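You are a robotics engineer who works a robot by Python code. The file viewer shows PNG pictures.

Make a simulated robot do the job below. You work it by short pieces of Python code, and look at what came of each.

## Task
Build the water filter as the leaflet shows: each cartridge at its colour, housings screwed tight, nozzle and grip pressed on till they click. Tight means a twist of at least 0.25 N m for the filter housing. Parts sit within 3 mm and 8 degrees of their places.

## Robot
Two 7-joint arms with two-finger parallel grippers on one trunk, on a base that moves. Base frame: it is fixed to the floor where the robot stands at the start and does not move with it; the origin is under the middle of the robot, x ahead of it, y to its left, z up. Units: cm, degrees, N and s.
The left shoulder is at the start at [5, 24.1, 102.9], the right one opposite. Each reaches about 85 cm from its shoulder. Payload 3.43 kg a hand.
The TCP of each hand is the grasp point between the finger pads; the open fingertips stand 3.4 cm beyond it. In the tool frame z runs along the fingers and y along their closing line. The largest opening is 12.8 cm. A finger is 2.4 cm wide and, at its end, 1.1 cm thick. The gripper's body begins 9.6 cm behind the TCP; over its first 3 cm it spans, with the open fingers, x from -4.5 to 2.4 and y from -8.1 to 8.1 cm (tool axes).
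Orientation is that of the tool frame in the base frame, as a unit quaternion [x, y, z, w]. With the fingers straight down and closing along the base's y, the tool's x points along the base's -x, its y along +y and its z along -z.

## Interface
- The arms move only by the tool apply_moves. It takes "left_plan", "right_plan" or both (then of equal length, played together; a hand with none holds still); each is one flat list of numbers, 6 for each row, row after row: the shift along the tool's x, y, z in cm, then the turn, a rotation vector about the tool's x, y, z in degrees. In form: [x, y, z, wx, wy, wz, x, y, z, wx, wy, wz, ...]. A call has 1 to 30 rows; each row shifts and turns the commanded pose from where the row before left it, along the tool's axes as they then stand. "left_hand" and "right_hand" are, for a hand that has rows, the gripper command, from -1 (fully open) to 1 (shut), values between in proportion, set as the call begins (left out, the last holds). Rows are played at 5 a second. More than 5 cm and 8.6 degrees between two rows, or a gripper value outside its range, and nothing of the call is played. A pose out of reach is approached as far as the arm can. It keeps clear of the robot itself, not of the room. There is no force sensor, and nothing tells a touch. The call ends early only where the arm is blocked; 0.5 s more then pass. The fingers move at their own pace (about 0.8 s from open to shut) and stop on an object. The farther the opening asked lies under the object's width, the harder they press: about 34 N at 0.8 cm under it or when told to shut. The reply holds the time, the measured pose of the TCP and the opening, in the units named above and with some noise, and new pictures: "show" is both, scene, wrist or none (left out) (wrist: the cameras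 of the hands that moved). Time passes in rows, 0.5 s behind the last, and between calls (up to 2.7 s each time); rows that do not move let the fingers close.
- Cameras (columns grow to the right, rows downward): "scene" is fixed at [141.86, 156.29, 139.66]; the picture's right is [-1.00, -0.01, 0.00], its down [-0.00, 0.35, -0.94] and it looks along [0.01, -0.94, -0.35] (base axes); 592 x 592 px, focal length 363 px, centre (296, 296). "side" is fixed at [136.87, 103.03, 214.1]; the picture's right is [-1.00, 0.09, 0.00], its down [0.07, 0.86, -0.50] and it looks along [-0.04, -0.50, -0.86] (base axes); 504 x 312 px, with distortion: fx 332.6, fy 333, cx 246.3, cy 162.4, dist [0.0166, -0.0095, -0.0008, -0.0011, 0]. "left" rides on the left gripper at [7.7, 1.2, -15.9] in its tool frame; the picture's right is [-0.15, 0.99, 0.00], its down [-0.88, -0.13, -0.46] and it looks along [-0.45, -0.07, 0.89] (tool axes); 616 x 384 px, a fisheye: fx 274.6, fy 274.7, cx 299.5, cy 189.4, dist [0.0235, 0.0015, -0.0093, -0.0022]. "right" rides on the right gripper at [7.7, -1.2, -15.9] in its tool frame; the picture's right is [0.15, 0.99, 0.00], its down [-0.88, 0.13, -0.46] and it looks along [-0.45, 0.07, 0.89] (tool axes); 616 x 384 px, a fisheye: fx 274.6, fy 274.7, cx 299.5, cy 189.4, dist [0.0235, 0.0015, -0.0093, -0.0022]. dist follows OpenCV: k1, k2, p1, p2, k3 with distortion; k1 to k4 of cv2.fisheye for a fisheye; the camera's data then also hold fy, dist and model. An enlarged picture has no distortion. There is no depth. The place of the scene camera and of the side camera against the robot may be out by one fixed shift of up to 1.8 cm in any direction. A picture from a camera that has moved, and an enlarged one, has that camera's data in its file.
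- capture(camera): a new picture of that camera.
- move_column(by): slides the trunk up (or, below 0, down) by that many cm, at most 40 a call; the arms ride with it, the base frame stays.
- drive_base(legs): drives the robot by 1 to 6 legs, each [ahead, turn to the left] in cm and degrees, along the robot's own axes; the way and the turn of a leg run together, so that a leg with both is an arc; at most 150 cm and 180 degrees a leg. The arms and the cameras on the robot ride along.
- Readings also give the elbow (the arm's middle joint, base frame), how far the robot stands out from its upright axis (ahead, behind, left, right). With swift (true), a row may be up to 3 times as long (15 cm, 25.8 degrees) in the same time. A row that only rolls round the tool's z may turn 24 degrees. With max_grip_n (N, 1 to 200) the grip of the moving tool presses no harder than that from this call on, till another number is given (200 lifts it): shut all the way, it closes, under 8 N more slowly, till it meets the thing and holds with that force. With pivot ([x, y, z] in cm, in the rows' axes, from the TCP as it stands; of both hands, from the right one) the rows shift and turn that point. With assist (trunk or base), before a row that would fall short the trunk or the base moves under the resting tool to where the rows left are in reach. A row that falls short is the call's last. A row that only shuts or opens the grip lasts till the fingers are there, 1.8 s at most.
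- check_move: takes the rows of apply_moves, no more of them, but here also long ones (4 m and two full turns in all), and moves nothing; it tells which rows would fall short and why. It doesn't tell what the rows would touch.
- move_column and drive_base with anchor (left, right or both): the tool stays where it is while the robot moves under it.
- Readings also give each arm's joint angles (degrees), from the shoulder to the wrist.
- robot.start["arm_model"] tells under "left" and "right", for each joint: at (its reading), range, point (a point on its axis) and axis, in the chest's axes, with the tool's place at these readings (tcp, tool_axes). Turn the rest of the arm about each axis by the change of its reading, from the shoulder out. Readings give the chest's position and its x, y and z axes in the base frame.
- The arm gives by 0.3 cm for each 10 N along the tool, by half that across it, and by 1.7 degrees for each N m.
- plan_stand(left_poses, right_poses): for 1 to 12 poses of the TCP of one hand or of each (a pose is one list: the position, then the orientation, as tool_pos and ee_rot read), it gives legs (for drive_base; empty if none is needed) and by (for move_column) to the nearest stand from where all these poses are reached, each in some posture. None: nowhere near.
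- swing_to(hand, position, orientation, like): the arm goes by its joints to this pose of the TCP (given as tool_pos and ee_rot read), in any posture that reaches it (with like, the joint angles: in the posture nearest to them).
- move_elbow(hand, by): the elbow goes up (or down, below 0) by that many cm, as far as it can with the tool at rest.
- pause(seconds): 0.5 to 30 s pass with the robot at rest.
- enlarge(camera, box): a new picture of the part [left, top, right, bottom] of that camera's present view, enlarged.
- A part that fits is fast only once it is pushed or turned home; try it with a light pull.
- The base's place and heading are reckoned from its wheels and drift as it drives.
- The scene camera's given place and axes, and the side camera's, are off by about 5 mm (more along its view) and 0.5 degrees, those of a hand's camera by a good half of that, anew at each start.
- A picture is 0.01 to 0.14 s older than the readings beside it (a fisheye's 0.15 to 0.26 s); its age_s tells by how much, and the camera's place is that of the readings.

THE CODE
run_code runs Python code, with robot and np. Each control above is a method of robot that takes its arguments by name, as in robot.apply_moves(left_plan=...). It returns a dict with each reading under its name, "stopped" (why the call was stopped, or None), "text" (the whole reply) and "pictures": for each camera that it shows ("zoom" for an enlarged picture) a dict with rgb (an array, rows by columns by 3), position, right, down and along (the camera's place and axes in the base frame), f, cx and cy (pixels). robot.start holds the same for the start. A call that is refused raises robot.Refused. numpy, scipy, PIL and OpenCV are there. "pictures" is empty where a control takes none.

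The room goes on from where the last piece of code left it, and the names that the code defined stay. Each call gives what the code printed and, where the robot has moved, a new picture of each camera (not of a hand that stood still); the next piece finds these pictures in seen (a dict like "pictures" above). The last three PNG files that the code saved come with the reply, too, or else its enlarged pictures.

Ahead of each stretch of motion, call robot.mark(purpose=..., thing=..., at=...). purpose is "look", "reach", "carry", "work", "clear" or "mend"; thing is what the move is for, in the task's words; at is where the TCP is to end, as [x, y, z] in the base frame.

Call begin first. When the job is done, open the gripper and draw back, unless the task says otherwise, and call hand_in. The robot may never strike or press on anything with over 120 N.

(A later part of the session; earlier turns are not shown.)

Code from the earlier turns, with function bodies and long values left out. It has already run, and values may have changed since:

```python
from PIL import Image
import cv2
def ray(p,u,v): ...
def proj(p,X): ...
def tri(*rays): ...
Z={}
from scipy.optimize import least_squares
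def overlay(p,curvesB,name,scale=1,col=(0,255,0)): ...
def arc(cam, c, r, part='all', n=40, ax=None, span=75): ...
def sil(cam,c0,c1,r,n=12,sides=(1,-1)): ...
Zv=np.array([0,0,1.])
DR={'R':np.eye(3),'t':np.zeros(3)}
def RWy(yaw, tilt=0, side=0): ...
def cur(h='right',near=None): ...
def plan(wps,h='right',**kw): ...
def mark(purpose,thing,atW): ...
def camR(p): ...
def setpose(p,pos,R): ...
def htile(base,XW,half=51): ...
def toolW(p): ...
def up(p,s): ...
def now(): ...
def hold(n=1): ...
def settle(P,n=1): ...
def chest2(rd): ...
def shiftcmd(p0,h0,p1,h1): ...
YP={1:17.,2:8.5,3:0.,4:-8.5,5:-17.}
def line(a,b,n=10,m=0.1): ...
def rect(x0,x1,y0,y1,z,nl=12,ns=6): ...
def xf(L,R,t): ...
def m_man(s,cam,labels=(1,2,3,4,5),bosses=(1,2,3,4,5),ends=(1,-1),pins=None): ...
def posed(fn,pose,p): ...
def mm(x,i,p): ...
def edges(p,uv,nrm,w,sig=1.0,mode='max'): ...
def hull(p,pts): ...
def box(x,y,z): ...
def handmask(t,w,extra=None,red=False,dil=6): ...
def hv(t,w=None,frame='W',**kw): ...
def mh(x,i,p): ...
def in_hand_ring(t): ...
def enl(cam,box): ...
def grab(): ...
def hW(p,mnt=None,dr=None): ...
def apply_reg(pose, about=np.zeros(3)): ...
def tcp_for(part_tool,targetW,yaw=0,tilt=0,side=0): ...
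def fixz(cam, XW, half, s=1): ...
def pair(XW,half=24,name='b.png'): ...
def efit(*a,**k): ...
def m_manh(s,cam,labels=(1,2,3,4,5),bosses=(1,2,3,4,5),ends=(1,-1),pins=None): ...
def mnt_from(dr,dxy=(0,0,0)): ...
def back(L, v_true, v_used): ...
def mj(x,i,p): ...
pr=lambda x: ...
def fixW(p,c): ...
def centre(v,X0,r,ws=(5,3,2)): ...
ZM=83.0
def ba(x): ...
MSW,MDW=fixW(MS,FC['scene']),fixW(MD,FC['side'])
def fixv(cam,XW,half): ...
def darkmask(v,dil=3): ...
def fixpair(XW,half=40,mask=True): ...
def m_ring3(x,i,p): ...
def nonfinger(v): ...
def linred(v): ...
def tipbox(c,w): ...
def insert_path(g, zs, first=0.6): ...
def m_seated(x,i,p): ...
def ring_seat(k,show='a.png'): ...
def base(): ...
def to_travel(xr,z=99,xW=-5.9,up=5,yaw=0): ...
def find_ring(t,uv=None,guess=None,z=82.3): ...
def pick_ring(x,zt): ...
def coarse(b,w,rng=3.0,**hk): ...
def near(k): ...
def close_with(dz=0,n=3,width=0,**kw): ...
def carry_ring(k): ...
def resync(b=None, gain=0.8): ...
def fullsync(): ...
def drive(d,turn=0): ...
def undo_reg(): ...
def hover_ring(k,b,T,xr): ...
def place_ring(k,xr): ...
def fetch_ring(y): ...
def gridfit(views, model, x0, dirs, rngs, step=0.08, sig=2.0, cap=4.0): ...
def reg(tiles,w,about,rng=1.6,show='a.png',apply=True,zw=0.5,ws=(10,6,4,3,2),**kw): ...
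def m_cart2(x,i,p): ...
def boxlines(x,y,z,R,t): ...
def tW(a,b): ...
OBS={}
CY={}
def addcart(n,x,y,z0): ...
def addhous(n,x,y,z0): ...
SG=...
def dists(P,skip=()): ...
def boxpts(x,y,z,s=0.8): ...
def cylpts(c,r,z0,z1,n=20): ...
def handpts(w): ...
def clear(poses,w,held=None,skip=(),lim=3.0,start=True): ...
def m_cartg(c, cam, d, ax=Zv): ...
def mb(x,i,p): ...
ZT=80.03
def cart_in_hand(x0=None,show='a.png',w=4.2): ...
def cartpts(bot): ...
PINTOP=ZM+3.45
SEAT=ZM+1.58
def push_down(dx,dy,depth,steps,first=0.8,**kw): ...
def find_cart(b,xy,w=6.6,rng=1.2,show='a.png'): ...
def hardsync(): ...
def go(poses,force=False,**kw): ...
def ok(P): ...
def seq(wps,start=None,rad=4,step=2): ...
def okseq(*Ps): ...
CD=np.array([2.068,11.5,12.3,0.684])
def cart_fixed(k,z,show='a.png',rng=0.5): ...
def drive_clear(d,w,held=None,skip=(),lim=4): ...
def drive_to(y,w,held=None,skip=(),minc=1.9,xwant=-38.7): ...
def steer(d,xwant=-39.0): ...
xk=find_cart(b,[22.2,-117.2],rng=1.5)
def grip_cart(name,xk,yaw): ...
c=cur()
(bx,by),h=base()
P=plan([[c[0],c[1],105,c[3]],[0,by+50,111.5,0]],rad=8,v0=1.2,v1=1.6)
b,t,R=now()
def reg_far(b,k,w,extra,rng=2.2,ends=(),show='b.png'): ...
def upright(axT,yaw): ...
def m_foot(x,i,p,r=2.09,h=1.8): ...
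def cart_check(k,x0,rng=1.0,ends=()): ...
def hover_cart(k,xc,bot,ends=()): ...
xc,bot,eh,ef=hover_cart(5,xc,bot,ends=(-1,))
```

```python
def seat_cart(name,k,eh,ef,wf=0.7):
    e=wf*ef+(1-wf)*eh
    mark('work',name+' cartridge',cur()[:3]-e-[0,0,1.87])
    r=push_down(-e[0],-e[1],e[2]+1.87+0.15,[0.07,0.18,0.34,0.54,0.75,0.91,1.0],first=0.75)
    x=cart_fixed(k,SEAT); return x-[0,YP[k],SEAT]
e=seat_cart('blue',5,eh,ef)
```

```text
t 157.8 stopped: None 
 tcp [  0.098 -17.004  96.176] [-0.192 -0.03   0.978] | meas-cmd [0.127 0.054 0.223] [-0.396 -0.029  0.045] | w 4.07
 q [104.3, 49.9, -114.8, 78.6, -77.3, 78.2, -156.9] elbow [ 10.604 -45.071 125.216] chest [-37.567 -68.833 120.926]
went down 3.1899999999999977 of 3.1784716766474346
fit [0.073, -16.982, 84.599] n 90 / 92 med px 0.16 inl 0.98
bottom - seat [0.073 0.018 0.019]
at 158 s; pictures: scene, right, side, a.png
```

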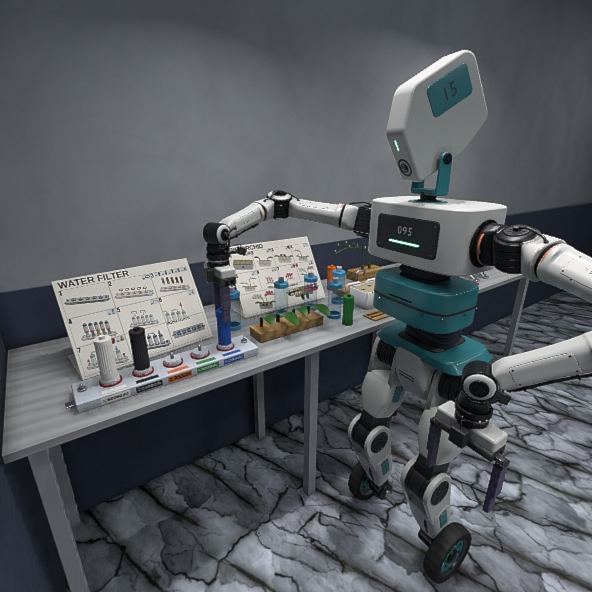

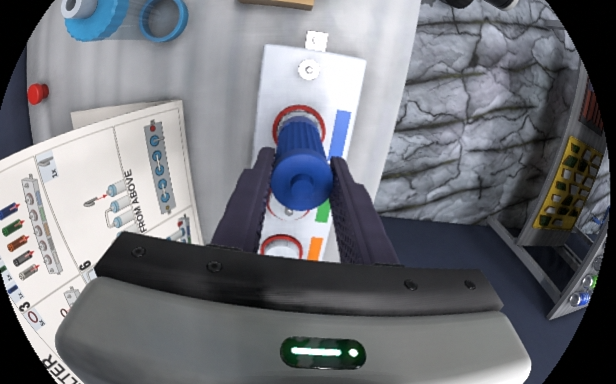

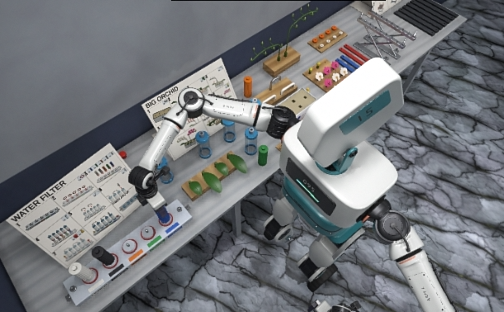

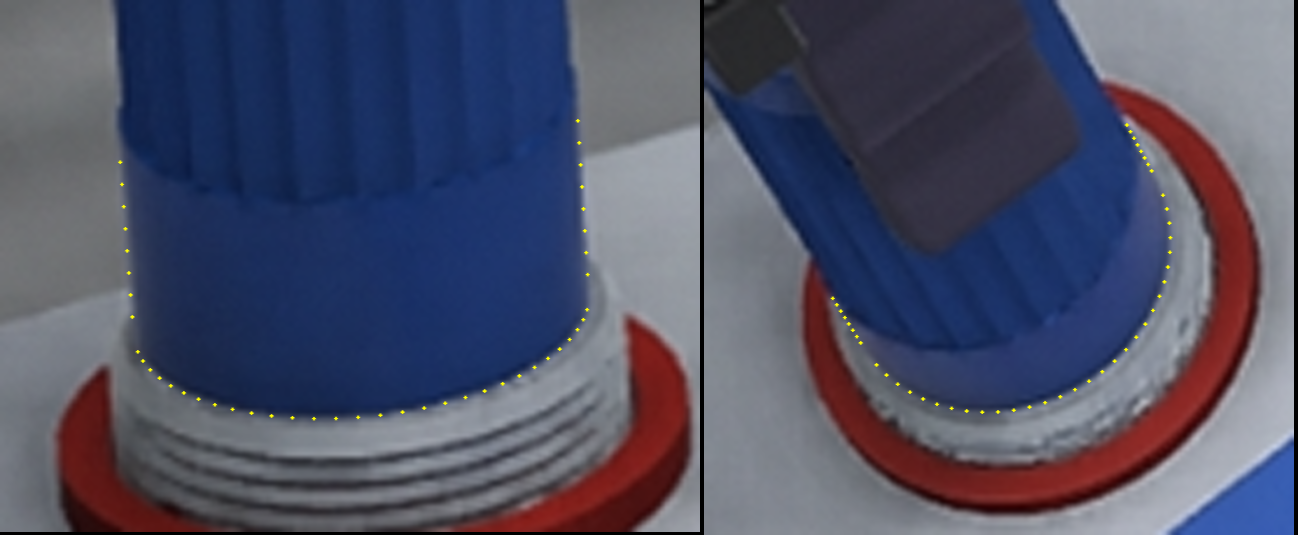

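```python
addcart('c5',0,-17,SEAT)
(bx,by),h=base()
mark('clear','blue cartridge',[-3.5,by+37,102.5]); r=go(hold(1),width=6.6)
c=cur()
P=plan([[c[0],c[1],104,0],[-3.5,by+37,102.5,-60]],rad=3.5,v0=1.5,v1=1.6)
clear(P,6.6); r=go(P)
mark('reach','green cartridge',[-4.5,-67.3,91.6])
r=drive_to(-67.3,6.6)
b,t,R=now()
xk=find_cart(b,[-4.5,-67.3],rng=2.0)
```

```text
t 158.6 stopped: None 
 tcp [  0.073 -17.085  96.086] [-0.192 -0.03   0.978] | meas-cmd [ 0.101 -0.027  0.133] [-0.396 -0.029  0.045] | w 6.57
 q [104.2, 50.0, -114.8, 78.7, -77.4, 78.0, -156.8] elbow [ 10.079 -45.094 125.196] chest [-37.563 -68.811 120.916]
clearance {'c5': (1.1, [-0.0, -17.1, 96.0, 0.2])}
t 161.3 stopped: None 
 tcp [ -3.422 -31.921 102.646] [-60.124   0.18    0.269] | meas-cmd [ 0.078 -0.089  0.146] [-0.124  0.18   0.269] | w 6.57
 q [122.2, 70.1, -116.9, 118.7, -79.2, 88.1, -76.3] elbow [ 15.656 -55.255 126.946] chest [-37.537 -68.957 121.046]
clearance {'h4': (3.9, [-3.5, -64.3, 102.5, -60.0])}
moved 34.928305140673515 heading 35.38914165219434 -> 37.20107681042622
t 163.6 stopped: None 
 tcp [ -5.542 -66.021 102.606] [-58.258   0.185   0.266] | meas-cmd [-0.168 -0.324  0.106] [-0.07   0.185  0.266] | w 6.57
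 q [122.2, 70.1, -116.9, 118.5, -79.2, 88.1, -76.6] elbow [ 14.458 -88.539 126.966] chest [ -38.22  -103.879  121.116]
(array([ -38.22 , -103.879]), np.float64(-0.5496748012078436))
now [ -5.304 -65.862 102.691] [-58.3     0.095   0.133] | -cmd [0.119 0.079 0.043] [-0.039 -0.017 -0.027]
grid [0.1  0.28] score 372 next 190
fit [-4.408, -67.025, 80.111] n 95 / 96 med px 0.46 inl 0.76
at 164 s; pictures: scene, right, left, side, a.png
```

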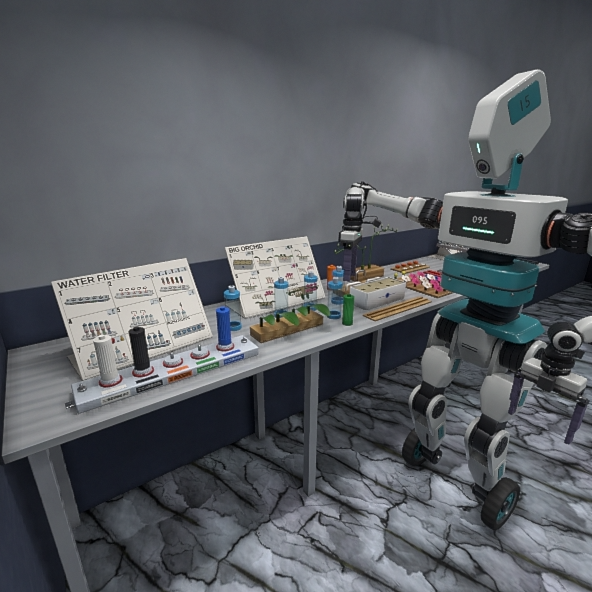

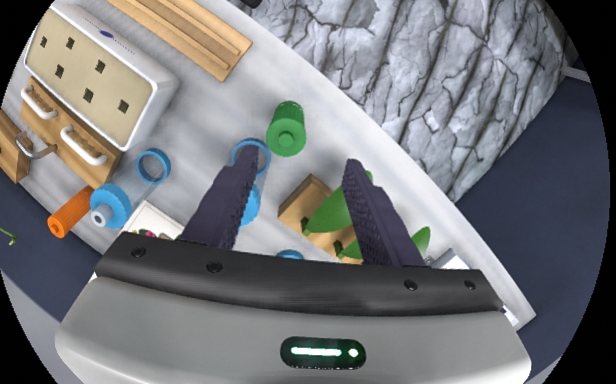

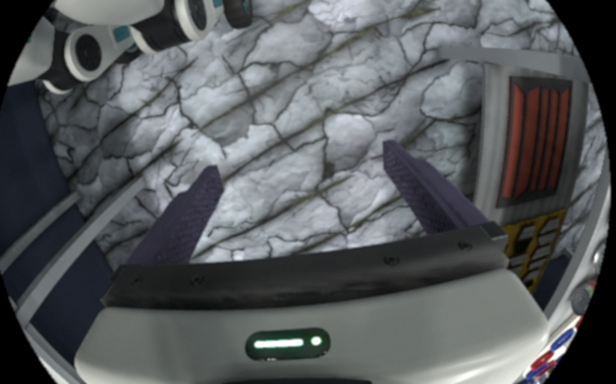

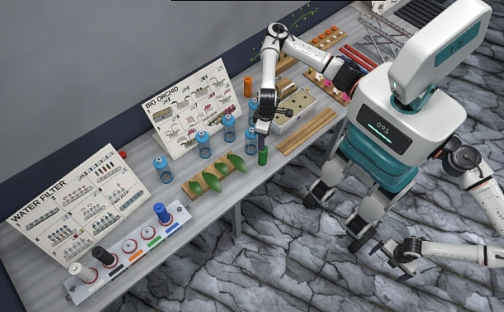

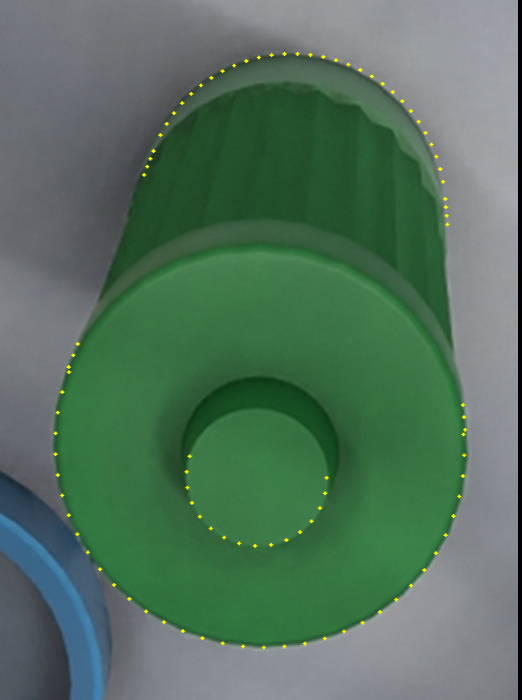

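```python
def cart_between(w=6.6):
    t=enl('right',[240,100,360,220]); v=hv(t,w,'T',dil=3)
    mod=lambda x,i,p:m_cartg(np.array(x)+Zv*CD[1],p['position'],CD,-Zv)
    x0=gridfit([v],mod,[0,0,0.3],np.eye(3),(0.7,0.7,0.5),step=0.08)
    return efit([v],mod,x0,ws=(8,5,3,2))
def close_centred(e,n=25,tol=0.15,rows=4):
    if np.hypot(*e[:2])>tol:
        c=cur(); c[:3]+=RWy(*c[3:])@np.array([e[0],e[1],0]); print('centre by',e[:2])
        return go(np.array([c]*rows),width=0,max_grip_n=n,force=True)
    return go(hold(1),width=0,max_grip_n=n)
def grip_cart(name,xk,yaw,minc=1.3):
    g=np.array([xk[0],xk[1],ZT+11.5+0.1,yaw,0,0])
    P=settle(plan([g+[0,0,5,0,0,0],g],rad=2.5,v1=0.5,acc=1.1,vmax=3.5),1); cl=clear(P,6.6,skip=(name,)); assert all(v[0]>minc for v in cl.values())
    mark('reach',name+' cartridge',g); r=go(P)
    r=close_centred(cart_between()); assert 3.9<r['right_gripper_width']<4.5
    del CY[name]
    return cart_in_hand([0,0,0.1,0,0])
xc,bot=grip_cart('green',xk,-62)
c=cur(); (bx,by),h=base()
P=plan([[c[0]-0.3,c[1],108,c[3]],[-2,by+51,112,0]],rad=7,v0=1.2,v1=1.6)
print(len(P),ok(P)); cl=clear(P,4.2,held=cartpts(bot),skip=('table',));
```

```text
clearance {}
t 165.1 stopped: None 
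 tcp [ -4.386 -67.207  91.526] [-61.652  -0.      0.   ] | meas-cmd [ 0.022 -0.182 -0.104] [0.348 0.    0.   ] | w 6.57
 q [108.0, 72.0, -122.5, 119.9, -92.9, 74.0, -72.0] elbow [ 14.736 -88.653 123.646] chest [ -38.377 -104.099  120.976]
grid [ 0.1  -0.14 -0.1 ] score 373 next 313
fit [0.014, -0.114, 0.346] n 93 / 96 med px 0.46 inl 0.76
t 167.5 stopped: None 
 tcp [ -4.391 -67.229  91.526] [-61.652  -0.      0.   ] | meas-cmd [ 0.018 -0.204 -0.104] [0.348 0.    0.   ] | w 4.11
 q [108.0, 72.0, -122.5, 119.9, -92.9, 74.0, -72.0] elbow [ 14.999 -88.477 123.306] chest [ -38.371 -104.091  120.976]
grid [ 0.03  0.01 -0.18] score 260 next 230
fit [-0.028, 0.023, 0.047, -0.003, 0.014] n 77 / 96 med px 0.33 inl 0.84
top [-0.028  0.023  0.047] bottom [ 0.006 -0.143 11.546] tilt deg [-0.168  0.827]
13 OK
clearance {}
at 168 s; pictures: scene, right, side, a.png
```

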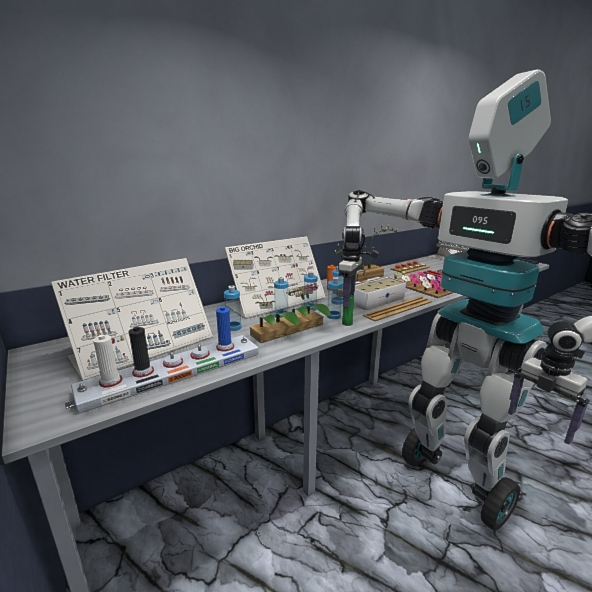

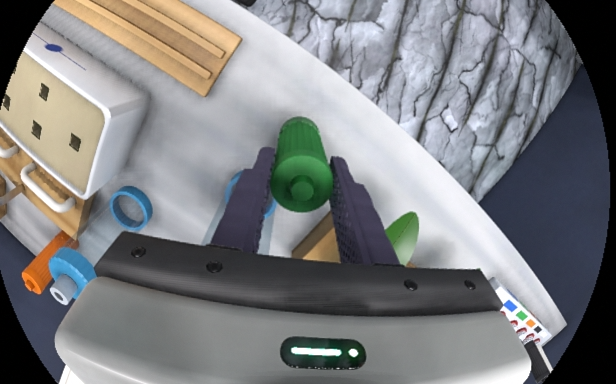

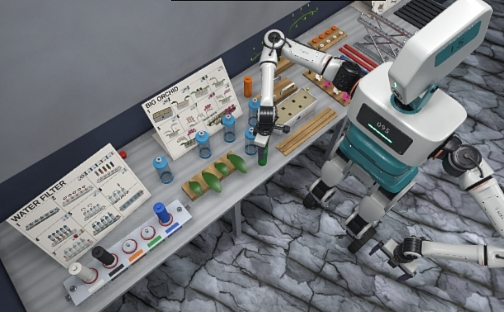

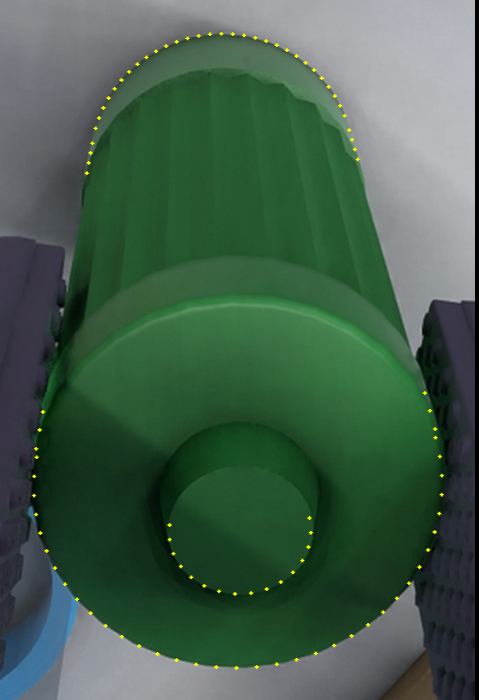

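```python
mark('carry','green cartridge',[0,-8.5,SEAT+bot[2]]); r=go(P)
r=drive_to(-9.0,4.2,held=cartpts(bot))
b,t,R=now()
xc,bot=cart_in_hand(xc,show=None)
x=reg_far(b,4,4.2,[cylpts(bot[:2],2.15,xc[2]-0.9,bot[2])],ends=(),show='c.png')
assert np.abs(x[:2]).max()<1.5 and abs(x[5])<1
xc,bot,eh,ef=hover_cart(4,xc,bot)
```

```text
t 170.5 stopped: None 
 tcp [ -1.973 -53.228 111.906] [0.061 0.146 0.071] | meas-cmd [ 0.027 -0.138 -0.094] [0.061 0.146 0.071] | w 4.11
 q [118.3, 51.1, -106.9, 78.6, -74.1, 98.9, -154.5] elbow [  8.935 -80.873 130.526] chest [ -38.324 -104.013  120.966]
clearance {'c5': (3.6, [-2.0, -16.3, 112.0, -0.0])}
moved 44.35552389500095 heading 37.20107681042622 -> 37.87146607546531
t 173.5 stopped: None 
 tcp [ -2.595  -8.493 112.016] [ 0.678 -0.     0.   ] | meas-cmd [ 0.021 -0.18   0.016] [0.007 0.    0.   ] | w 4.11
 q [118.4, 51.2, -106.9, 78.7, -74.1, 98.9, -154.4] elbow [  8.37  -35.917 130.256] chest [-38.342 -59.658 120.906]
(array([-38.342, -59.658]), np.float64(0.12071446383123341))
now [ -2.627  -8.379 112.074] [0.675 0.129 0.029] | -cmd [-0.016  0.057  0.029] [-0.     0.078  0.018]
grid [-0.04  0.01  0.1 ] score 271 next 170
fit [0.013, 0.014, -0.024, 0.0, 0.014] n 75 / 96 med px 0.32 inl 0.89
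top [ 0.013  0.014 -0.024] bottom [ 0.009 -0.149 11.475] tilt deg [0.022 0.81 ]
grid [-0.59  0.32] score 388 next 208
fit [-0.627, 0.29, 83.094, 0.001, 0.002, 0.475] n 96 / 576 med px 0.21 inl 0.97
seen at [-0.556 -8.21  84.694] rot [0.001 0.002 0.475]
DR [ 0.343 -2.014 -0.028] -1.613234705201444
clearance {'pin4': (1.1, [-0.0, -8.5, 98.9, 0.0])}
t 175.7 stopped: None 
 tcp [-0.08  -8.313 98.732] [ 0.313 -0.281  0.584] | meas-cmd [-0.059  0.174 -0.194] [ 0.313 -0.26  -0.054] | w 4.11
 q [106.6, 55.7, -111.6, 82.7, -79.1, 83.5, -155.9] elbow [ 10.565 -36.122 125.302] chest [-38.255 -59.56  120.652]
now [ 0.045 -8.509 98.941] [-0.005 -0.103  0.599] | -cmd [ 0.066 -0.023  0.015] [-0.005 -0.082 -0.039]
grid [-0.04  0.01  0.1 ] score 263 next 203
fit [0.006, 0.014, -0.006, -0.0, 0.014] n 73 / 96 med px 0.31 inl 0.89
top [ 0.006  0.014 -0.006] bottom [ 0.008 -0.144 11.492] tilt deg [-0.01   0.786]
grid [ 0.05 -0.16] score 282 next 206
fit [0.052, -0.185, 83.109, 0.004, 0.001, -0.125] n 72 / 432 med px 0.17 inl 0.92
seen at [ 0.034 -8.685 84.708] rot [ 0.004  0.001 -0.125]
DR [ 0.295 -1.829 -0.136] -1.4886185283887972
bottom - pin top (hand) [-0.032  0.17   0.875] axis tilt [-0.188  0.113]
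fit [-0.059, -8.357, 87.349] n 92 / 92 med px 0.11 inl 0.92
bottom - pin top (fixed) [-0.059  0.143  0.899]
at 176 s; pictures: scene, right, left, side, c.png, b.png, a.png
```

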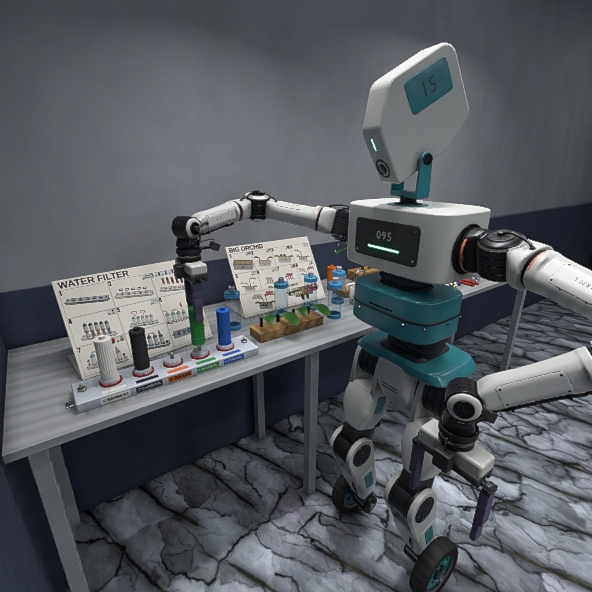

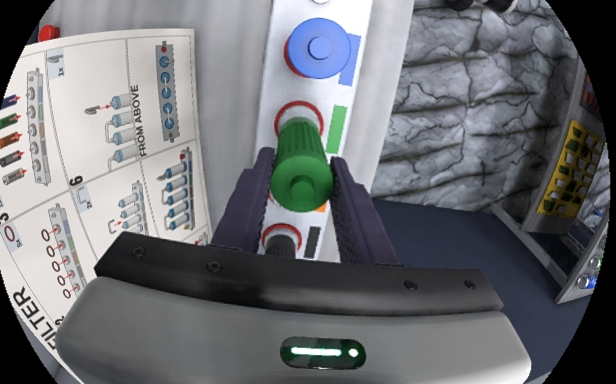

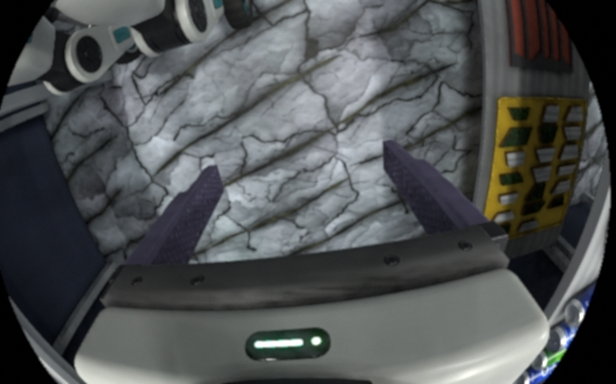

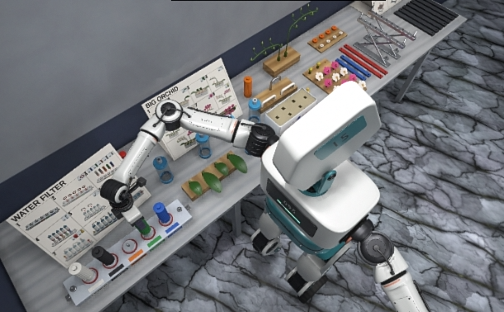

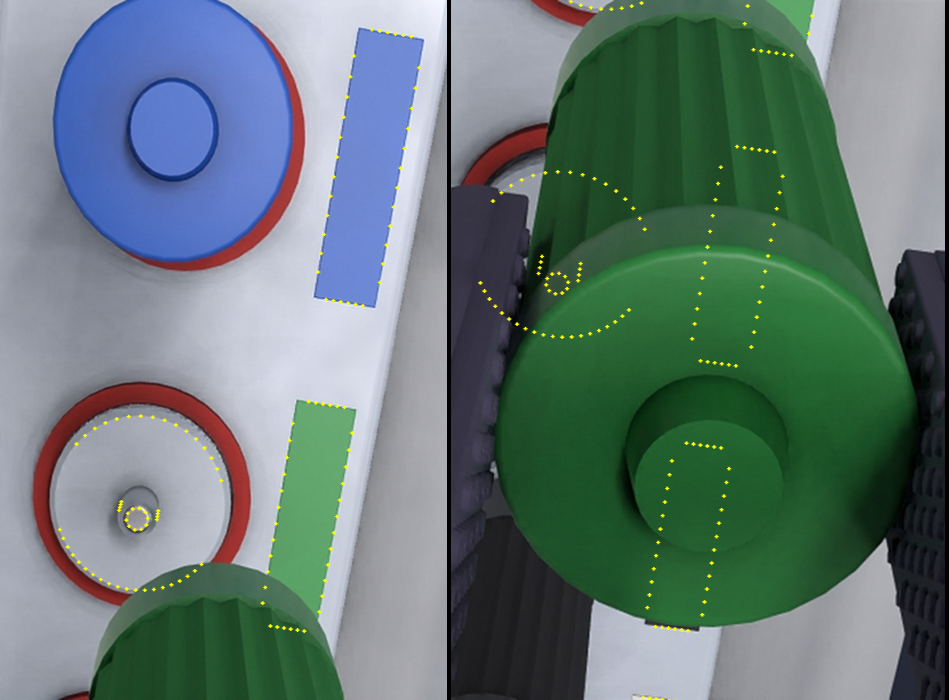

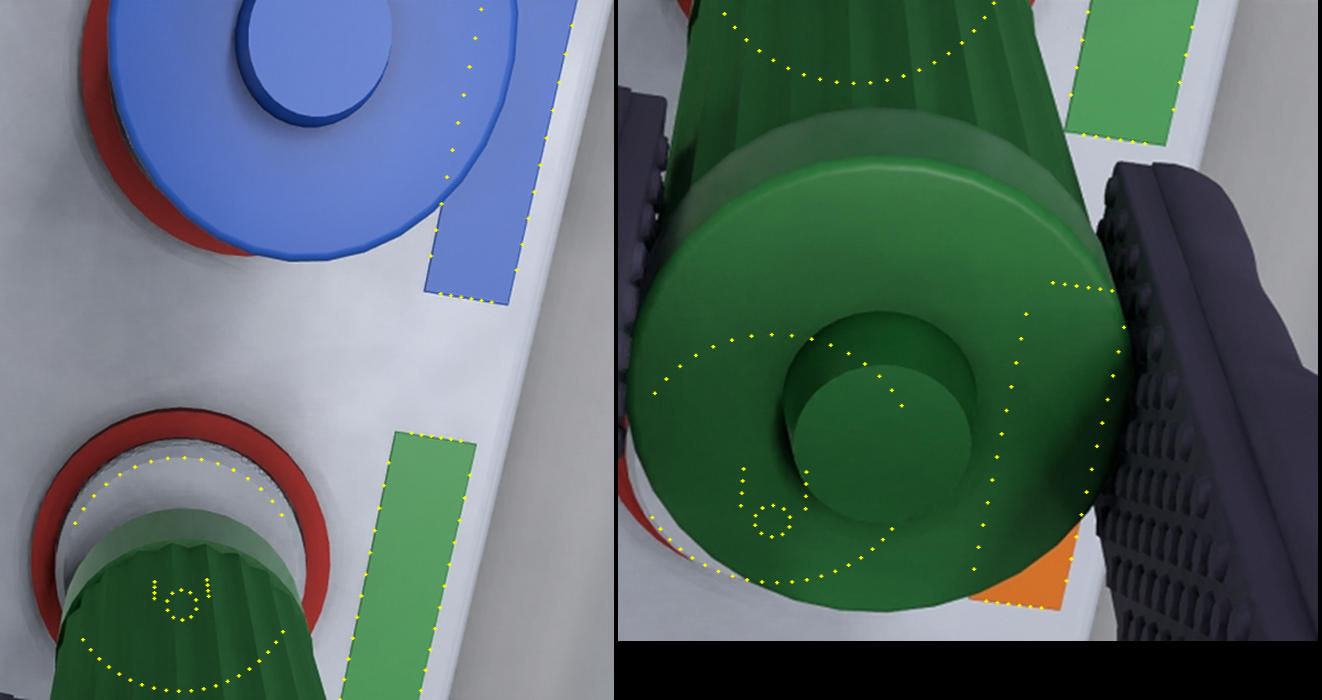

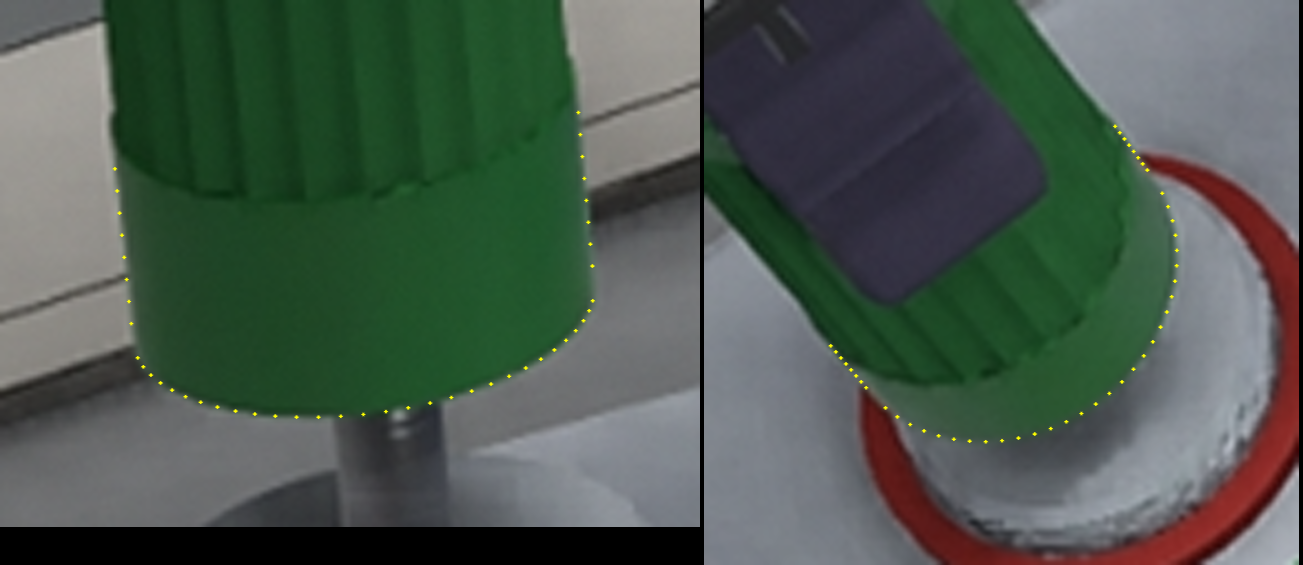

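```python
e=seat_cart('green',4,eh,ef)
def cropW(p,XW,half,scale):
    u,v=proj(p,XW)[0]; u=int(u);v=int(v); q=dict(p); im=p['rgb'][v-half:v+half,u-half:u+half]
    q['rgb']=cv2.resize(im,None,fx=scale,fy=scale,interpolation=cv2.INTER_CUBIC); q['f']=p['f']*scale
    q['cx']=(p['cx']-(u-half))*scale; q['cy']=(p['cy']-(v-half))*scale; return q
Z['a']=cropW(MSW,[34,-101,95],140,3); Z['b']=cropW(MDW,[34,-101,95],140,3)
Image.fromarray(np.hstack([Z['a']['rgb'],Z['b']['rgb']])).save('b.png')
```

```text
t 177.4 stopped: None 
 tcp [-0.181 -8.521 95.844] [ 0.437 -0.244  0.692] | meas-cmd [-0.177 -0.068 -0.062] [ 0.313 -0.222  0.054] | w 4.11
 q [103.6, 56.1, -112.1, 83.2, -80.5, 80.2, -155.7] elbow [ 10.758 -36.058 124.454] chest [-38.191 -59.474 120.544]
went down 2.7800000000000153 of 2.9119037715575016
fit [0.02, -8.569, 84.578] n 90 / 92 med px 0.27 inl 0.94
bottom - seat [ 0.02  -0.069 -0.002]
at 177 s; pictures: scene, right, side, a.png, b.png
```

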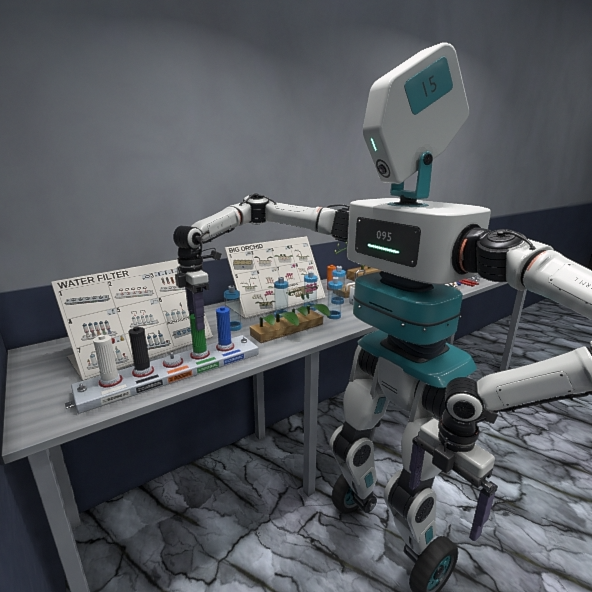

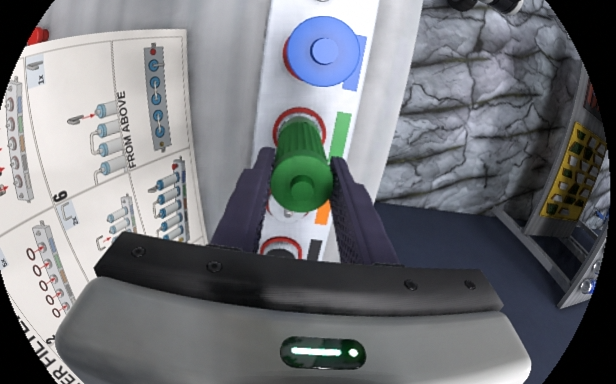

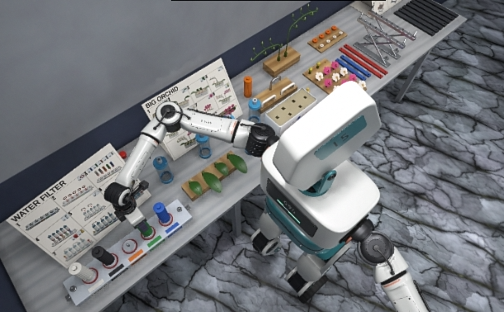

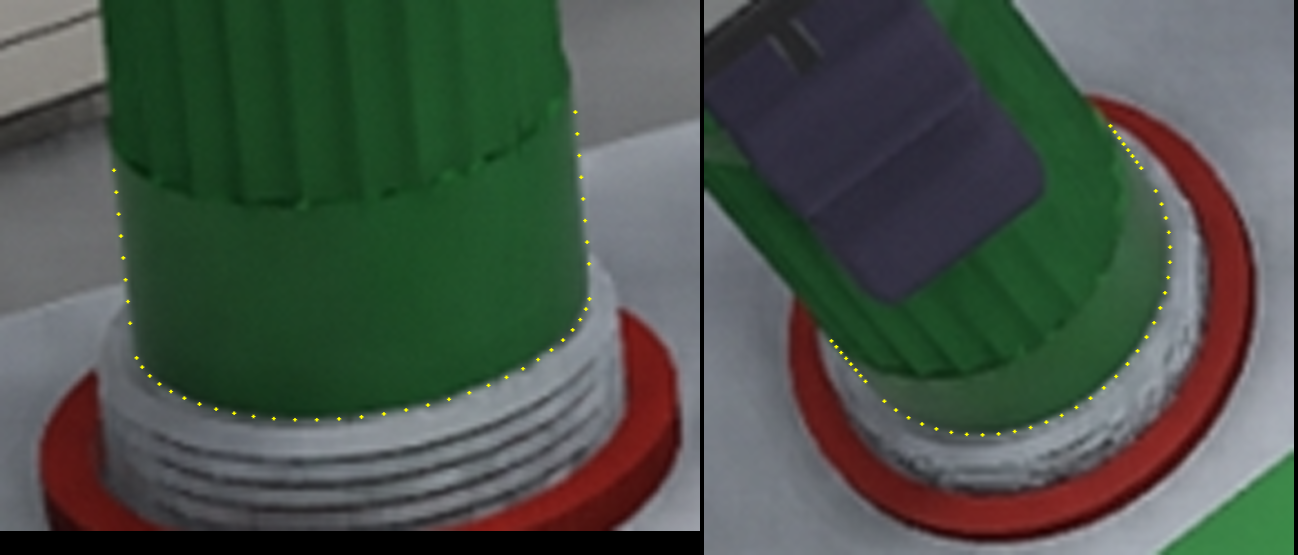

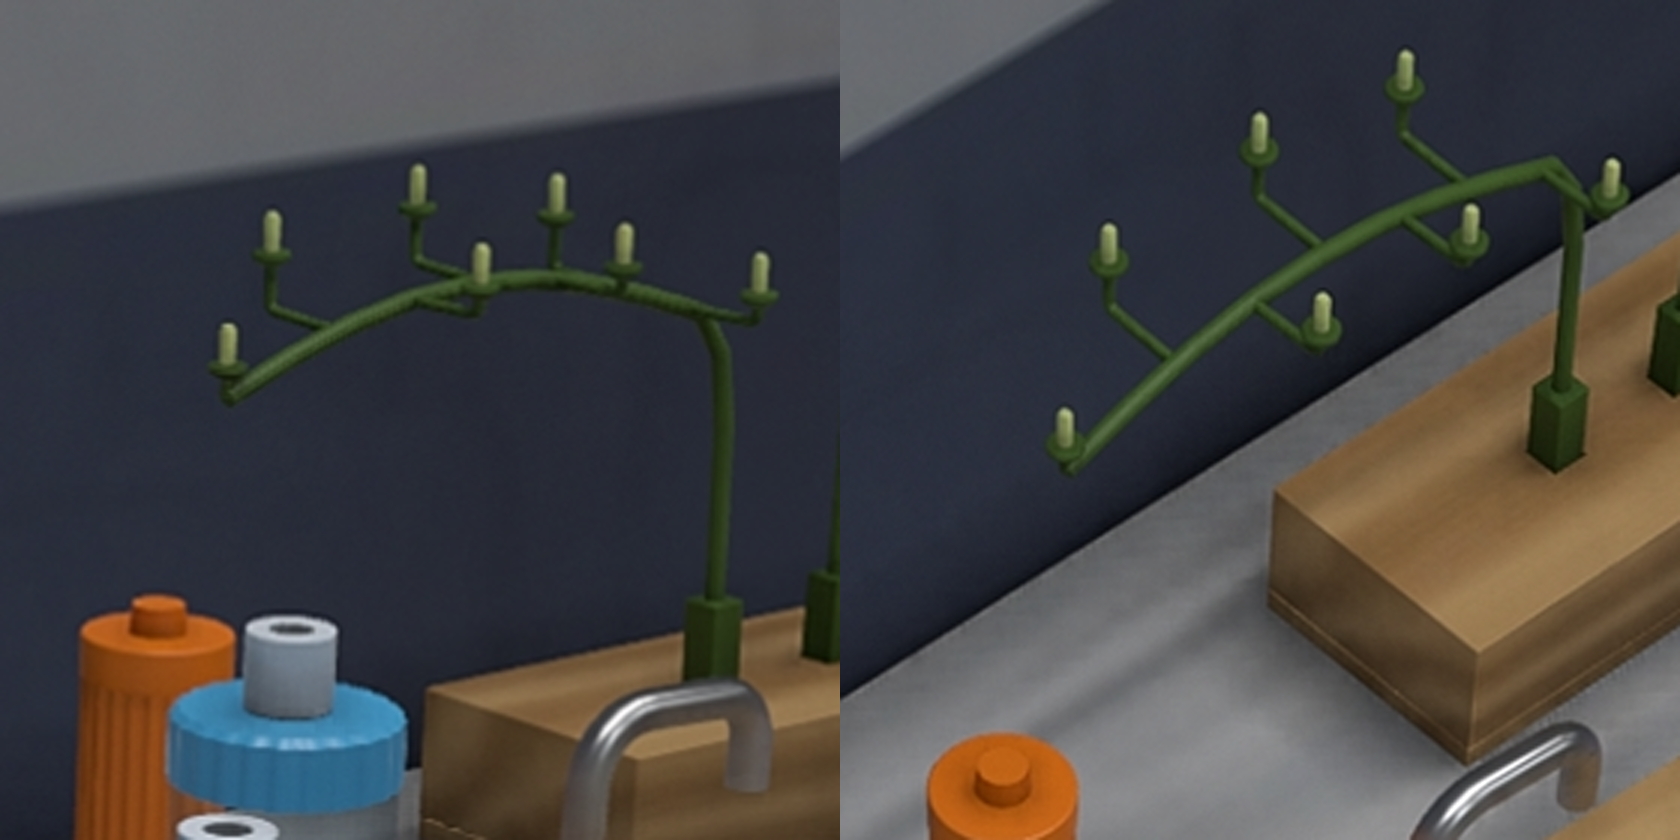

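```python
addcart('c4',0,-8.5,SEAT)
tips=[]
for a,b_ in [((228,324),(1065,409)),((273,211),(1109,225)),((482,243),(1323,293)),((418,166),(1260,114)),((625,224),(1471,205)),((557,174),(1406,51)),((761,253),(1612,159))]:
    X,e_=tri(ray(Z['a'],*a),ray(Z['b'],b_[0]-840,b_[1])); tips.append(X); print(X,round(e_[0],2))
del SG['stem1']
SG['sprigs']=[(t,t-[0,0,2.5]) for t in tips]+[(np.array([34.5,-94,96.8]),np.array([34.8,-102,98.5])),(np.array([34.8,-102,98.5]),np.array([34.8,-112,97.3])),(np.array([34.8,-112,97.3]),np.array([36,-115,85.]))]
SG['spout']=[(np.array([24.3,-99.5,83.]),np.array([24.3,-99.5,88.5])),(np.array([24.3,-99.5,88.5]),np.array([24.3,-105,88.5]))]
addcart('orange',30.8,-88.6,ZT)
for yaw in (-80,-90,-100,-110,-120):
    print(yaw,end=' '); clear([[30.8,-88.6,z,yaw,0,0] for z in (104,100,96,92.2)],6.2,start=False,skip=('orange',),lim=5)
(bx,by),h=base(); print(bx,by,h)
def shiftY(wps,dy): return [[w[0],w[1]+dy,*w[2:]] for w in wps]
for yc in (-105,-115,-122):
    dy=by-yc; c=cur()
    P0=plan([[c[0],c[1],104,0],[12,by+38,104,-50]],rad=3.5,v0=1.5,v1=1.6)
    P1=seq(shiftY([[29,-88.6,105,-100],[30.8,-88.6,100,-100],[30.8,-88.6,92.2,-100]],dy),P0[-1])
    P2=seq(shiftY([[30.3,-88.6,108,-100],[20,-86,112.5,-70]],dy)+[[0,by+51,112.5,0]],P1[-1],rad=6)
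    print(yc,okseq(P0,P1,P2))
```

```text
[ 35.142 -94.576  98.459] 0.0
[ 37.876 -98.554 100.686] 0.0
[  32.307 -101.375  100.412] 0.0
[  37.922 -104.128  101.322] 0.0
[  32.297 -106.909  100.284] 0.01
[  37.912 -109.693  100.447] 0.0
[  32.287 -112.485   98.765] 0.02
-80 clearance {'sprigs': (1.2, [30.8, -88.6, 96.0, -80.0]), 'orchid leaflet': (3.7, [30.8, -88.6, 92.2, -80.0])}
-90 clearance {'sprigs': (1.9, [30.8, -88.6, 96.0, -90.0]), 'orchid leaflet': (3.2, [30.8, -88.6, 92.2, -90.0])}
-100 clearance {'sprigs': (2.7, [30.8, -88.6, 96.0, -100.0]), 'orchid leaflet': (3.3, [30.8, -88.6, 92.2, -100.0])}
-110 clearance {'sprigs': (3.5, [30.8, -88.6, 94.1, -110.0]), 'orchid leaflet': (3.5, [30.8, -88.6, 92.2, -110.0])}
-120 clearance {'sprigs': (3.6, [30.8, -88.6, 92.2, -120.0]), 'orchid leaflet': (3.4, [30.8, -88.6, 92.2, -120.0])}
-38.190834585716026 -59.47403838118493 -0.22942858423176804
-105 OK
-115 OK
-122 OK
at 177 s; pictures: scene, side
```

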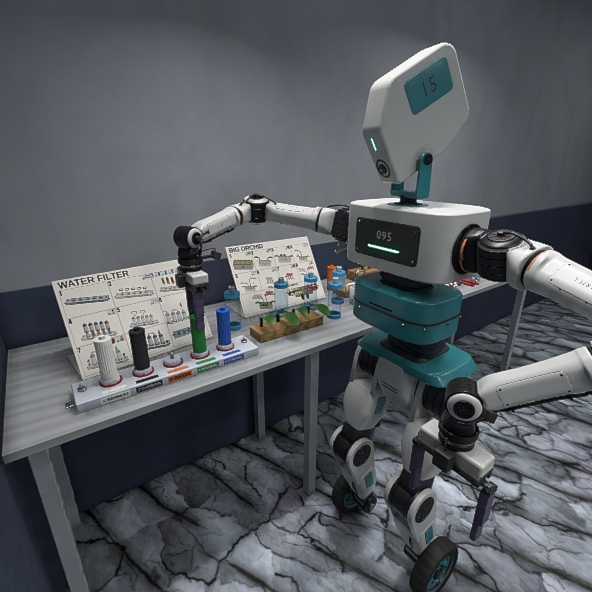

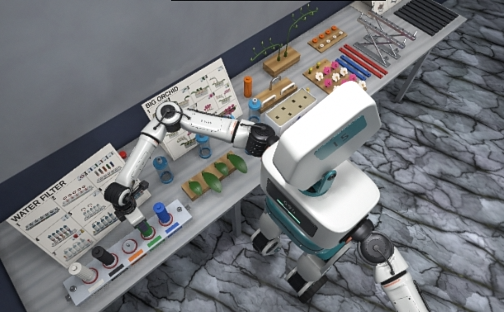

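```python
mark('clear','green cartridge',[13,by+33,104]); r=go(hold(1),width=6.4)
c=cur()
P=plan([[c[0],c[1],104.5,0],[13,by+33,104,-70]],rad=3.5,v0=1.5,v1=1.6)
clear(P,6.4); r=go(P)
mark('reach','orange cartridge',[30.8,-89,91.6])
r=drive_to(-89.5,6.4)
b,t,R=now()
Image.fromarray(htile(b,[30.8,-89,88],70)['rgb']).save('b.png')
xk=find_cart(b,[30.8,-89.2],w=6.4,rng=2.2)
```

```text
t 178.2 stopped: None 
 tcp [-0.142 -8.438 95.884] [ 0.437 -0.173  0.546] | meas-cmd [-0.137  0.015 -0.022] [ 0.312 -0.151 -0.092] | w 6.38
 q [103.5, 56.1, -112.1, 83.3, -80.5, 80.0, -155.7] elbow [ 10.758 -36.058 124.454] chest [-38.191 -59.474 120.544]
clearance {'c4': (1.1, [-0.0, -8.5, 98.7, 0.1])}
t 181.2 stopped: None 
 tcp [ 12.804 -26.48  104.164] [-70.008   0.047   0.252] | meas-cmd [-0.196 -0.006  0.164] [-0.008  0.047  0.252] | w 6.38
 q [120.2, 95.7, -105.1, 107.3, -88.2, 104.9, -98.0] elbow [ 16.745 -55.341 119.794] chest [-38.184 -59.53  120.754]
clearance {'h2': (4.0, [13.0, -48.0, 104.0, -70.0]), 'h3': (4.0, [13.0, -62.3, 104.0, -70.0]), 'h5': (4.0, [13.0, -76.6, 104.0, -70.0])}
moved 63.80194746244036 heading 37.87950632766877 -> 38.05488981748625
t 184.5 stopped: None 
 tcp [ 12.816 -90.155 104.074] [-70.007  -0.063   0.22 ] | meas-cmd [-0.046 -0.035  0.074] [-0.183 -0.063  0.22 ] | w 6.38
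 q [120.1, 95.4, -105.1, 107.2, -88.1, 104.9, -97.8] elbow [  16.984 -119.067  119.964] chest [ -38.221 -123.332  120.734]
(array([ -38.221, -123.332]), np.float64(-0.04600484221083323))
now [ 12.857 -90.301 104.116] [-70.027  -0.02    0.216] | -cmd [ 0.02  -0.073  0.021] [-0.048  0.013  0.042]
grid [ 0.02 -1.06] score 72 next 55
fit [30.948, -90.266, 80.03] n 17 / 96 med px 0.06 inl 0.94
at 185 s; pictures: scene, right, left, side, b.png, a.png
```

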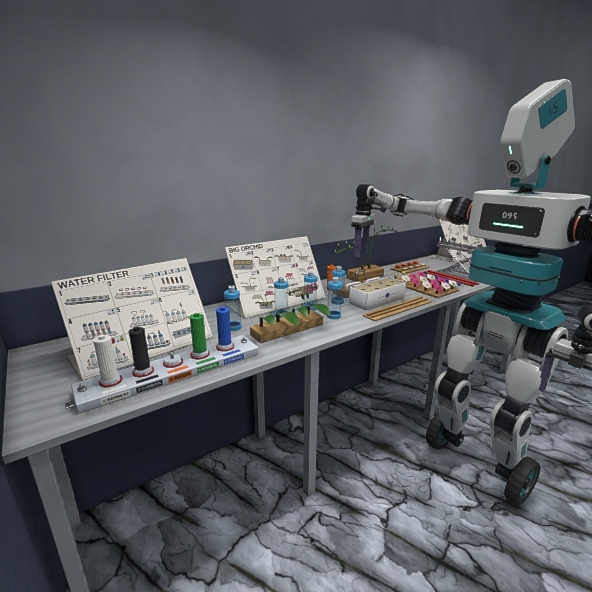

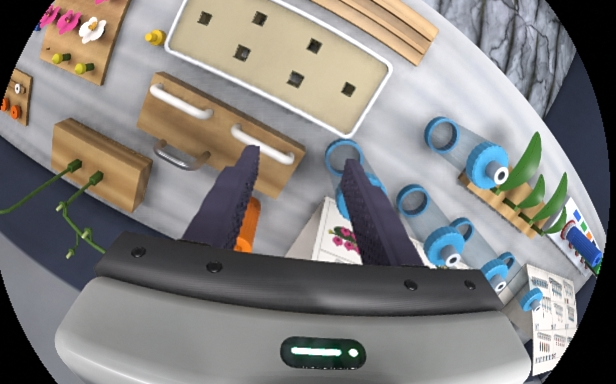

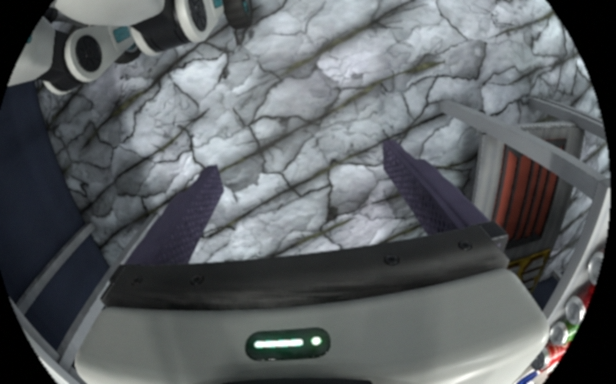

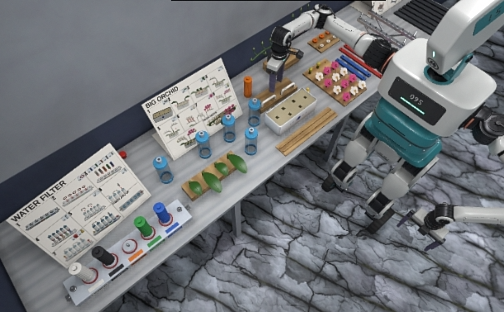

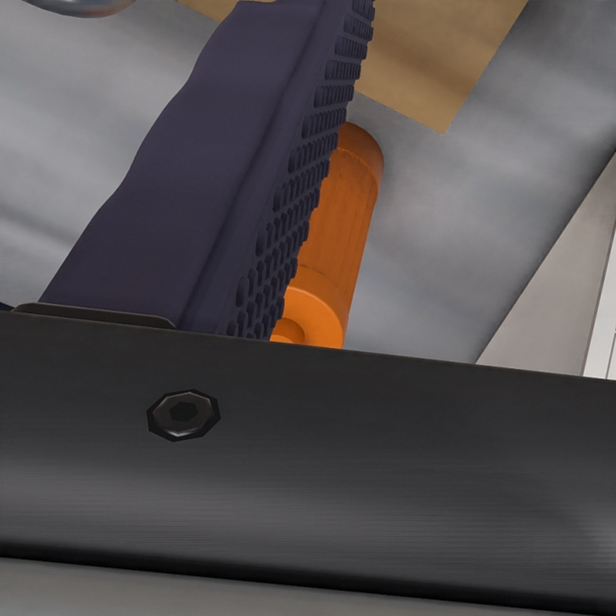

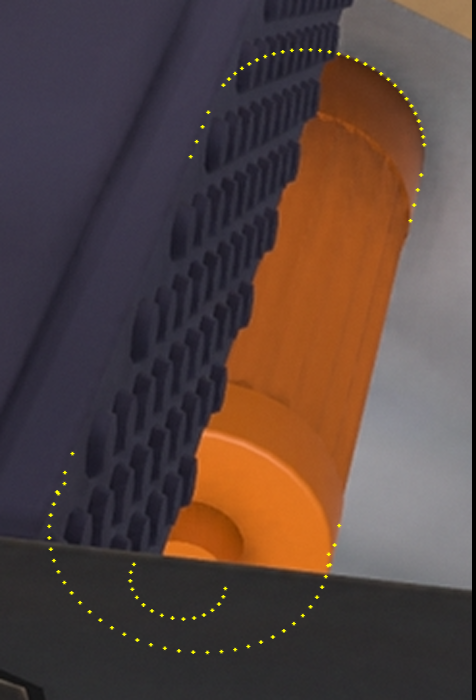

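```python
LOC=np.array([30.8-xk[0],-88.6-xk[1],0]); DR['t']=DR['t']+LOC
(bx,by),h=base()
P1=settle(plan([[28,-88.6,104,-105],[30.7,-88.6,98.5,-110]],rad=4,v0=1.5,v1=0.5),1)
Pg=seq([[30.8,-88.6,91.7,-110]],P1[-1])
P2=seq([[30.0,-88.4,108,-108],[20,-86,112.5,-70],[0,by+51,112.5,0]],Pg[-1],rad=6)
print(okseq(P1,Pg,P2)); cl=clear(np.vstack([P1,Pg]),6.4,skip=('orange',),lim=4)
assert okseq(P1,Pg,P2)=='OK' and all(v[0]>2 for v in cl.values())
r=go(P1); b,t,R=now()
xk=find_cart(b,[30.8,-88.6],w=6.4,rng=1.2)
im=up(b,2); overlay(setpose(im,*[hW(b)['position'],camR(hW(b))]) ,[t_[None] for t_ in tips]+[OBS['ol TR'][None],OBS['ol BR'][None]],'b.png')
```

```text
OK
clearance {'sprigs': (3.2, [30.8, -88.6, 91.7, -110.0]), 'orchid leaflet': (3.4, [30.8, -88.6, 91.7, -110.0])}
t 186.8 stopped: None 
 tcp [ 30.63  -88.417  98.384] [-109.709   -0.052   -0.32 ] | meas-cmd [-0.07   0.183 -0.116] [ 0.291 -0.052 -0.32 ] | w 6.38
 q [108.8, 90.8, -105.9, 67.3, -91.4, 92.9, -93.9] elbow [  16.912 -114.614  120.604] chest [ -38.22  -121.541  120.714]
now [ 30.727 -88.545  98.38 ] [-109.748    0.003   -0.215] | -cmd [ 0.027  0.055 -0.12 ] [ 0.252  0.003 -0.215]
grid [0.   0.66] score 382 next 147
fit [30.838, -87.977, 79.92] n 96 / 96 med px 0.37 inl 0.82
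at 187 s; pictures: scene, right, side, a.png, b.png
```

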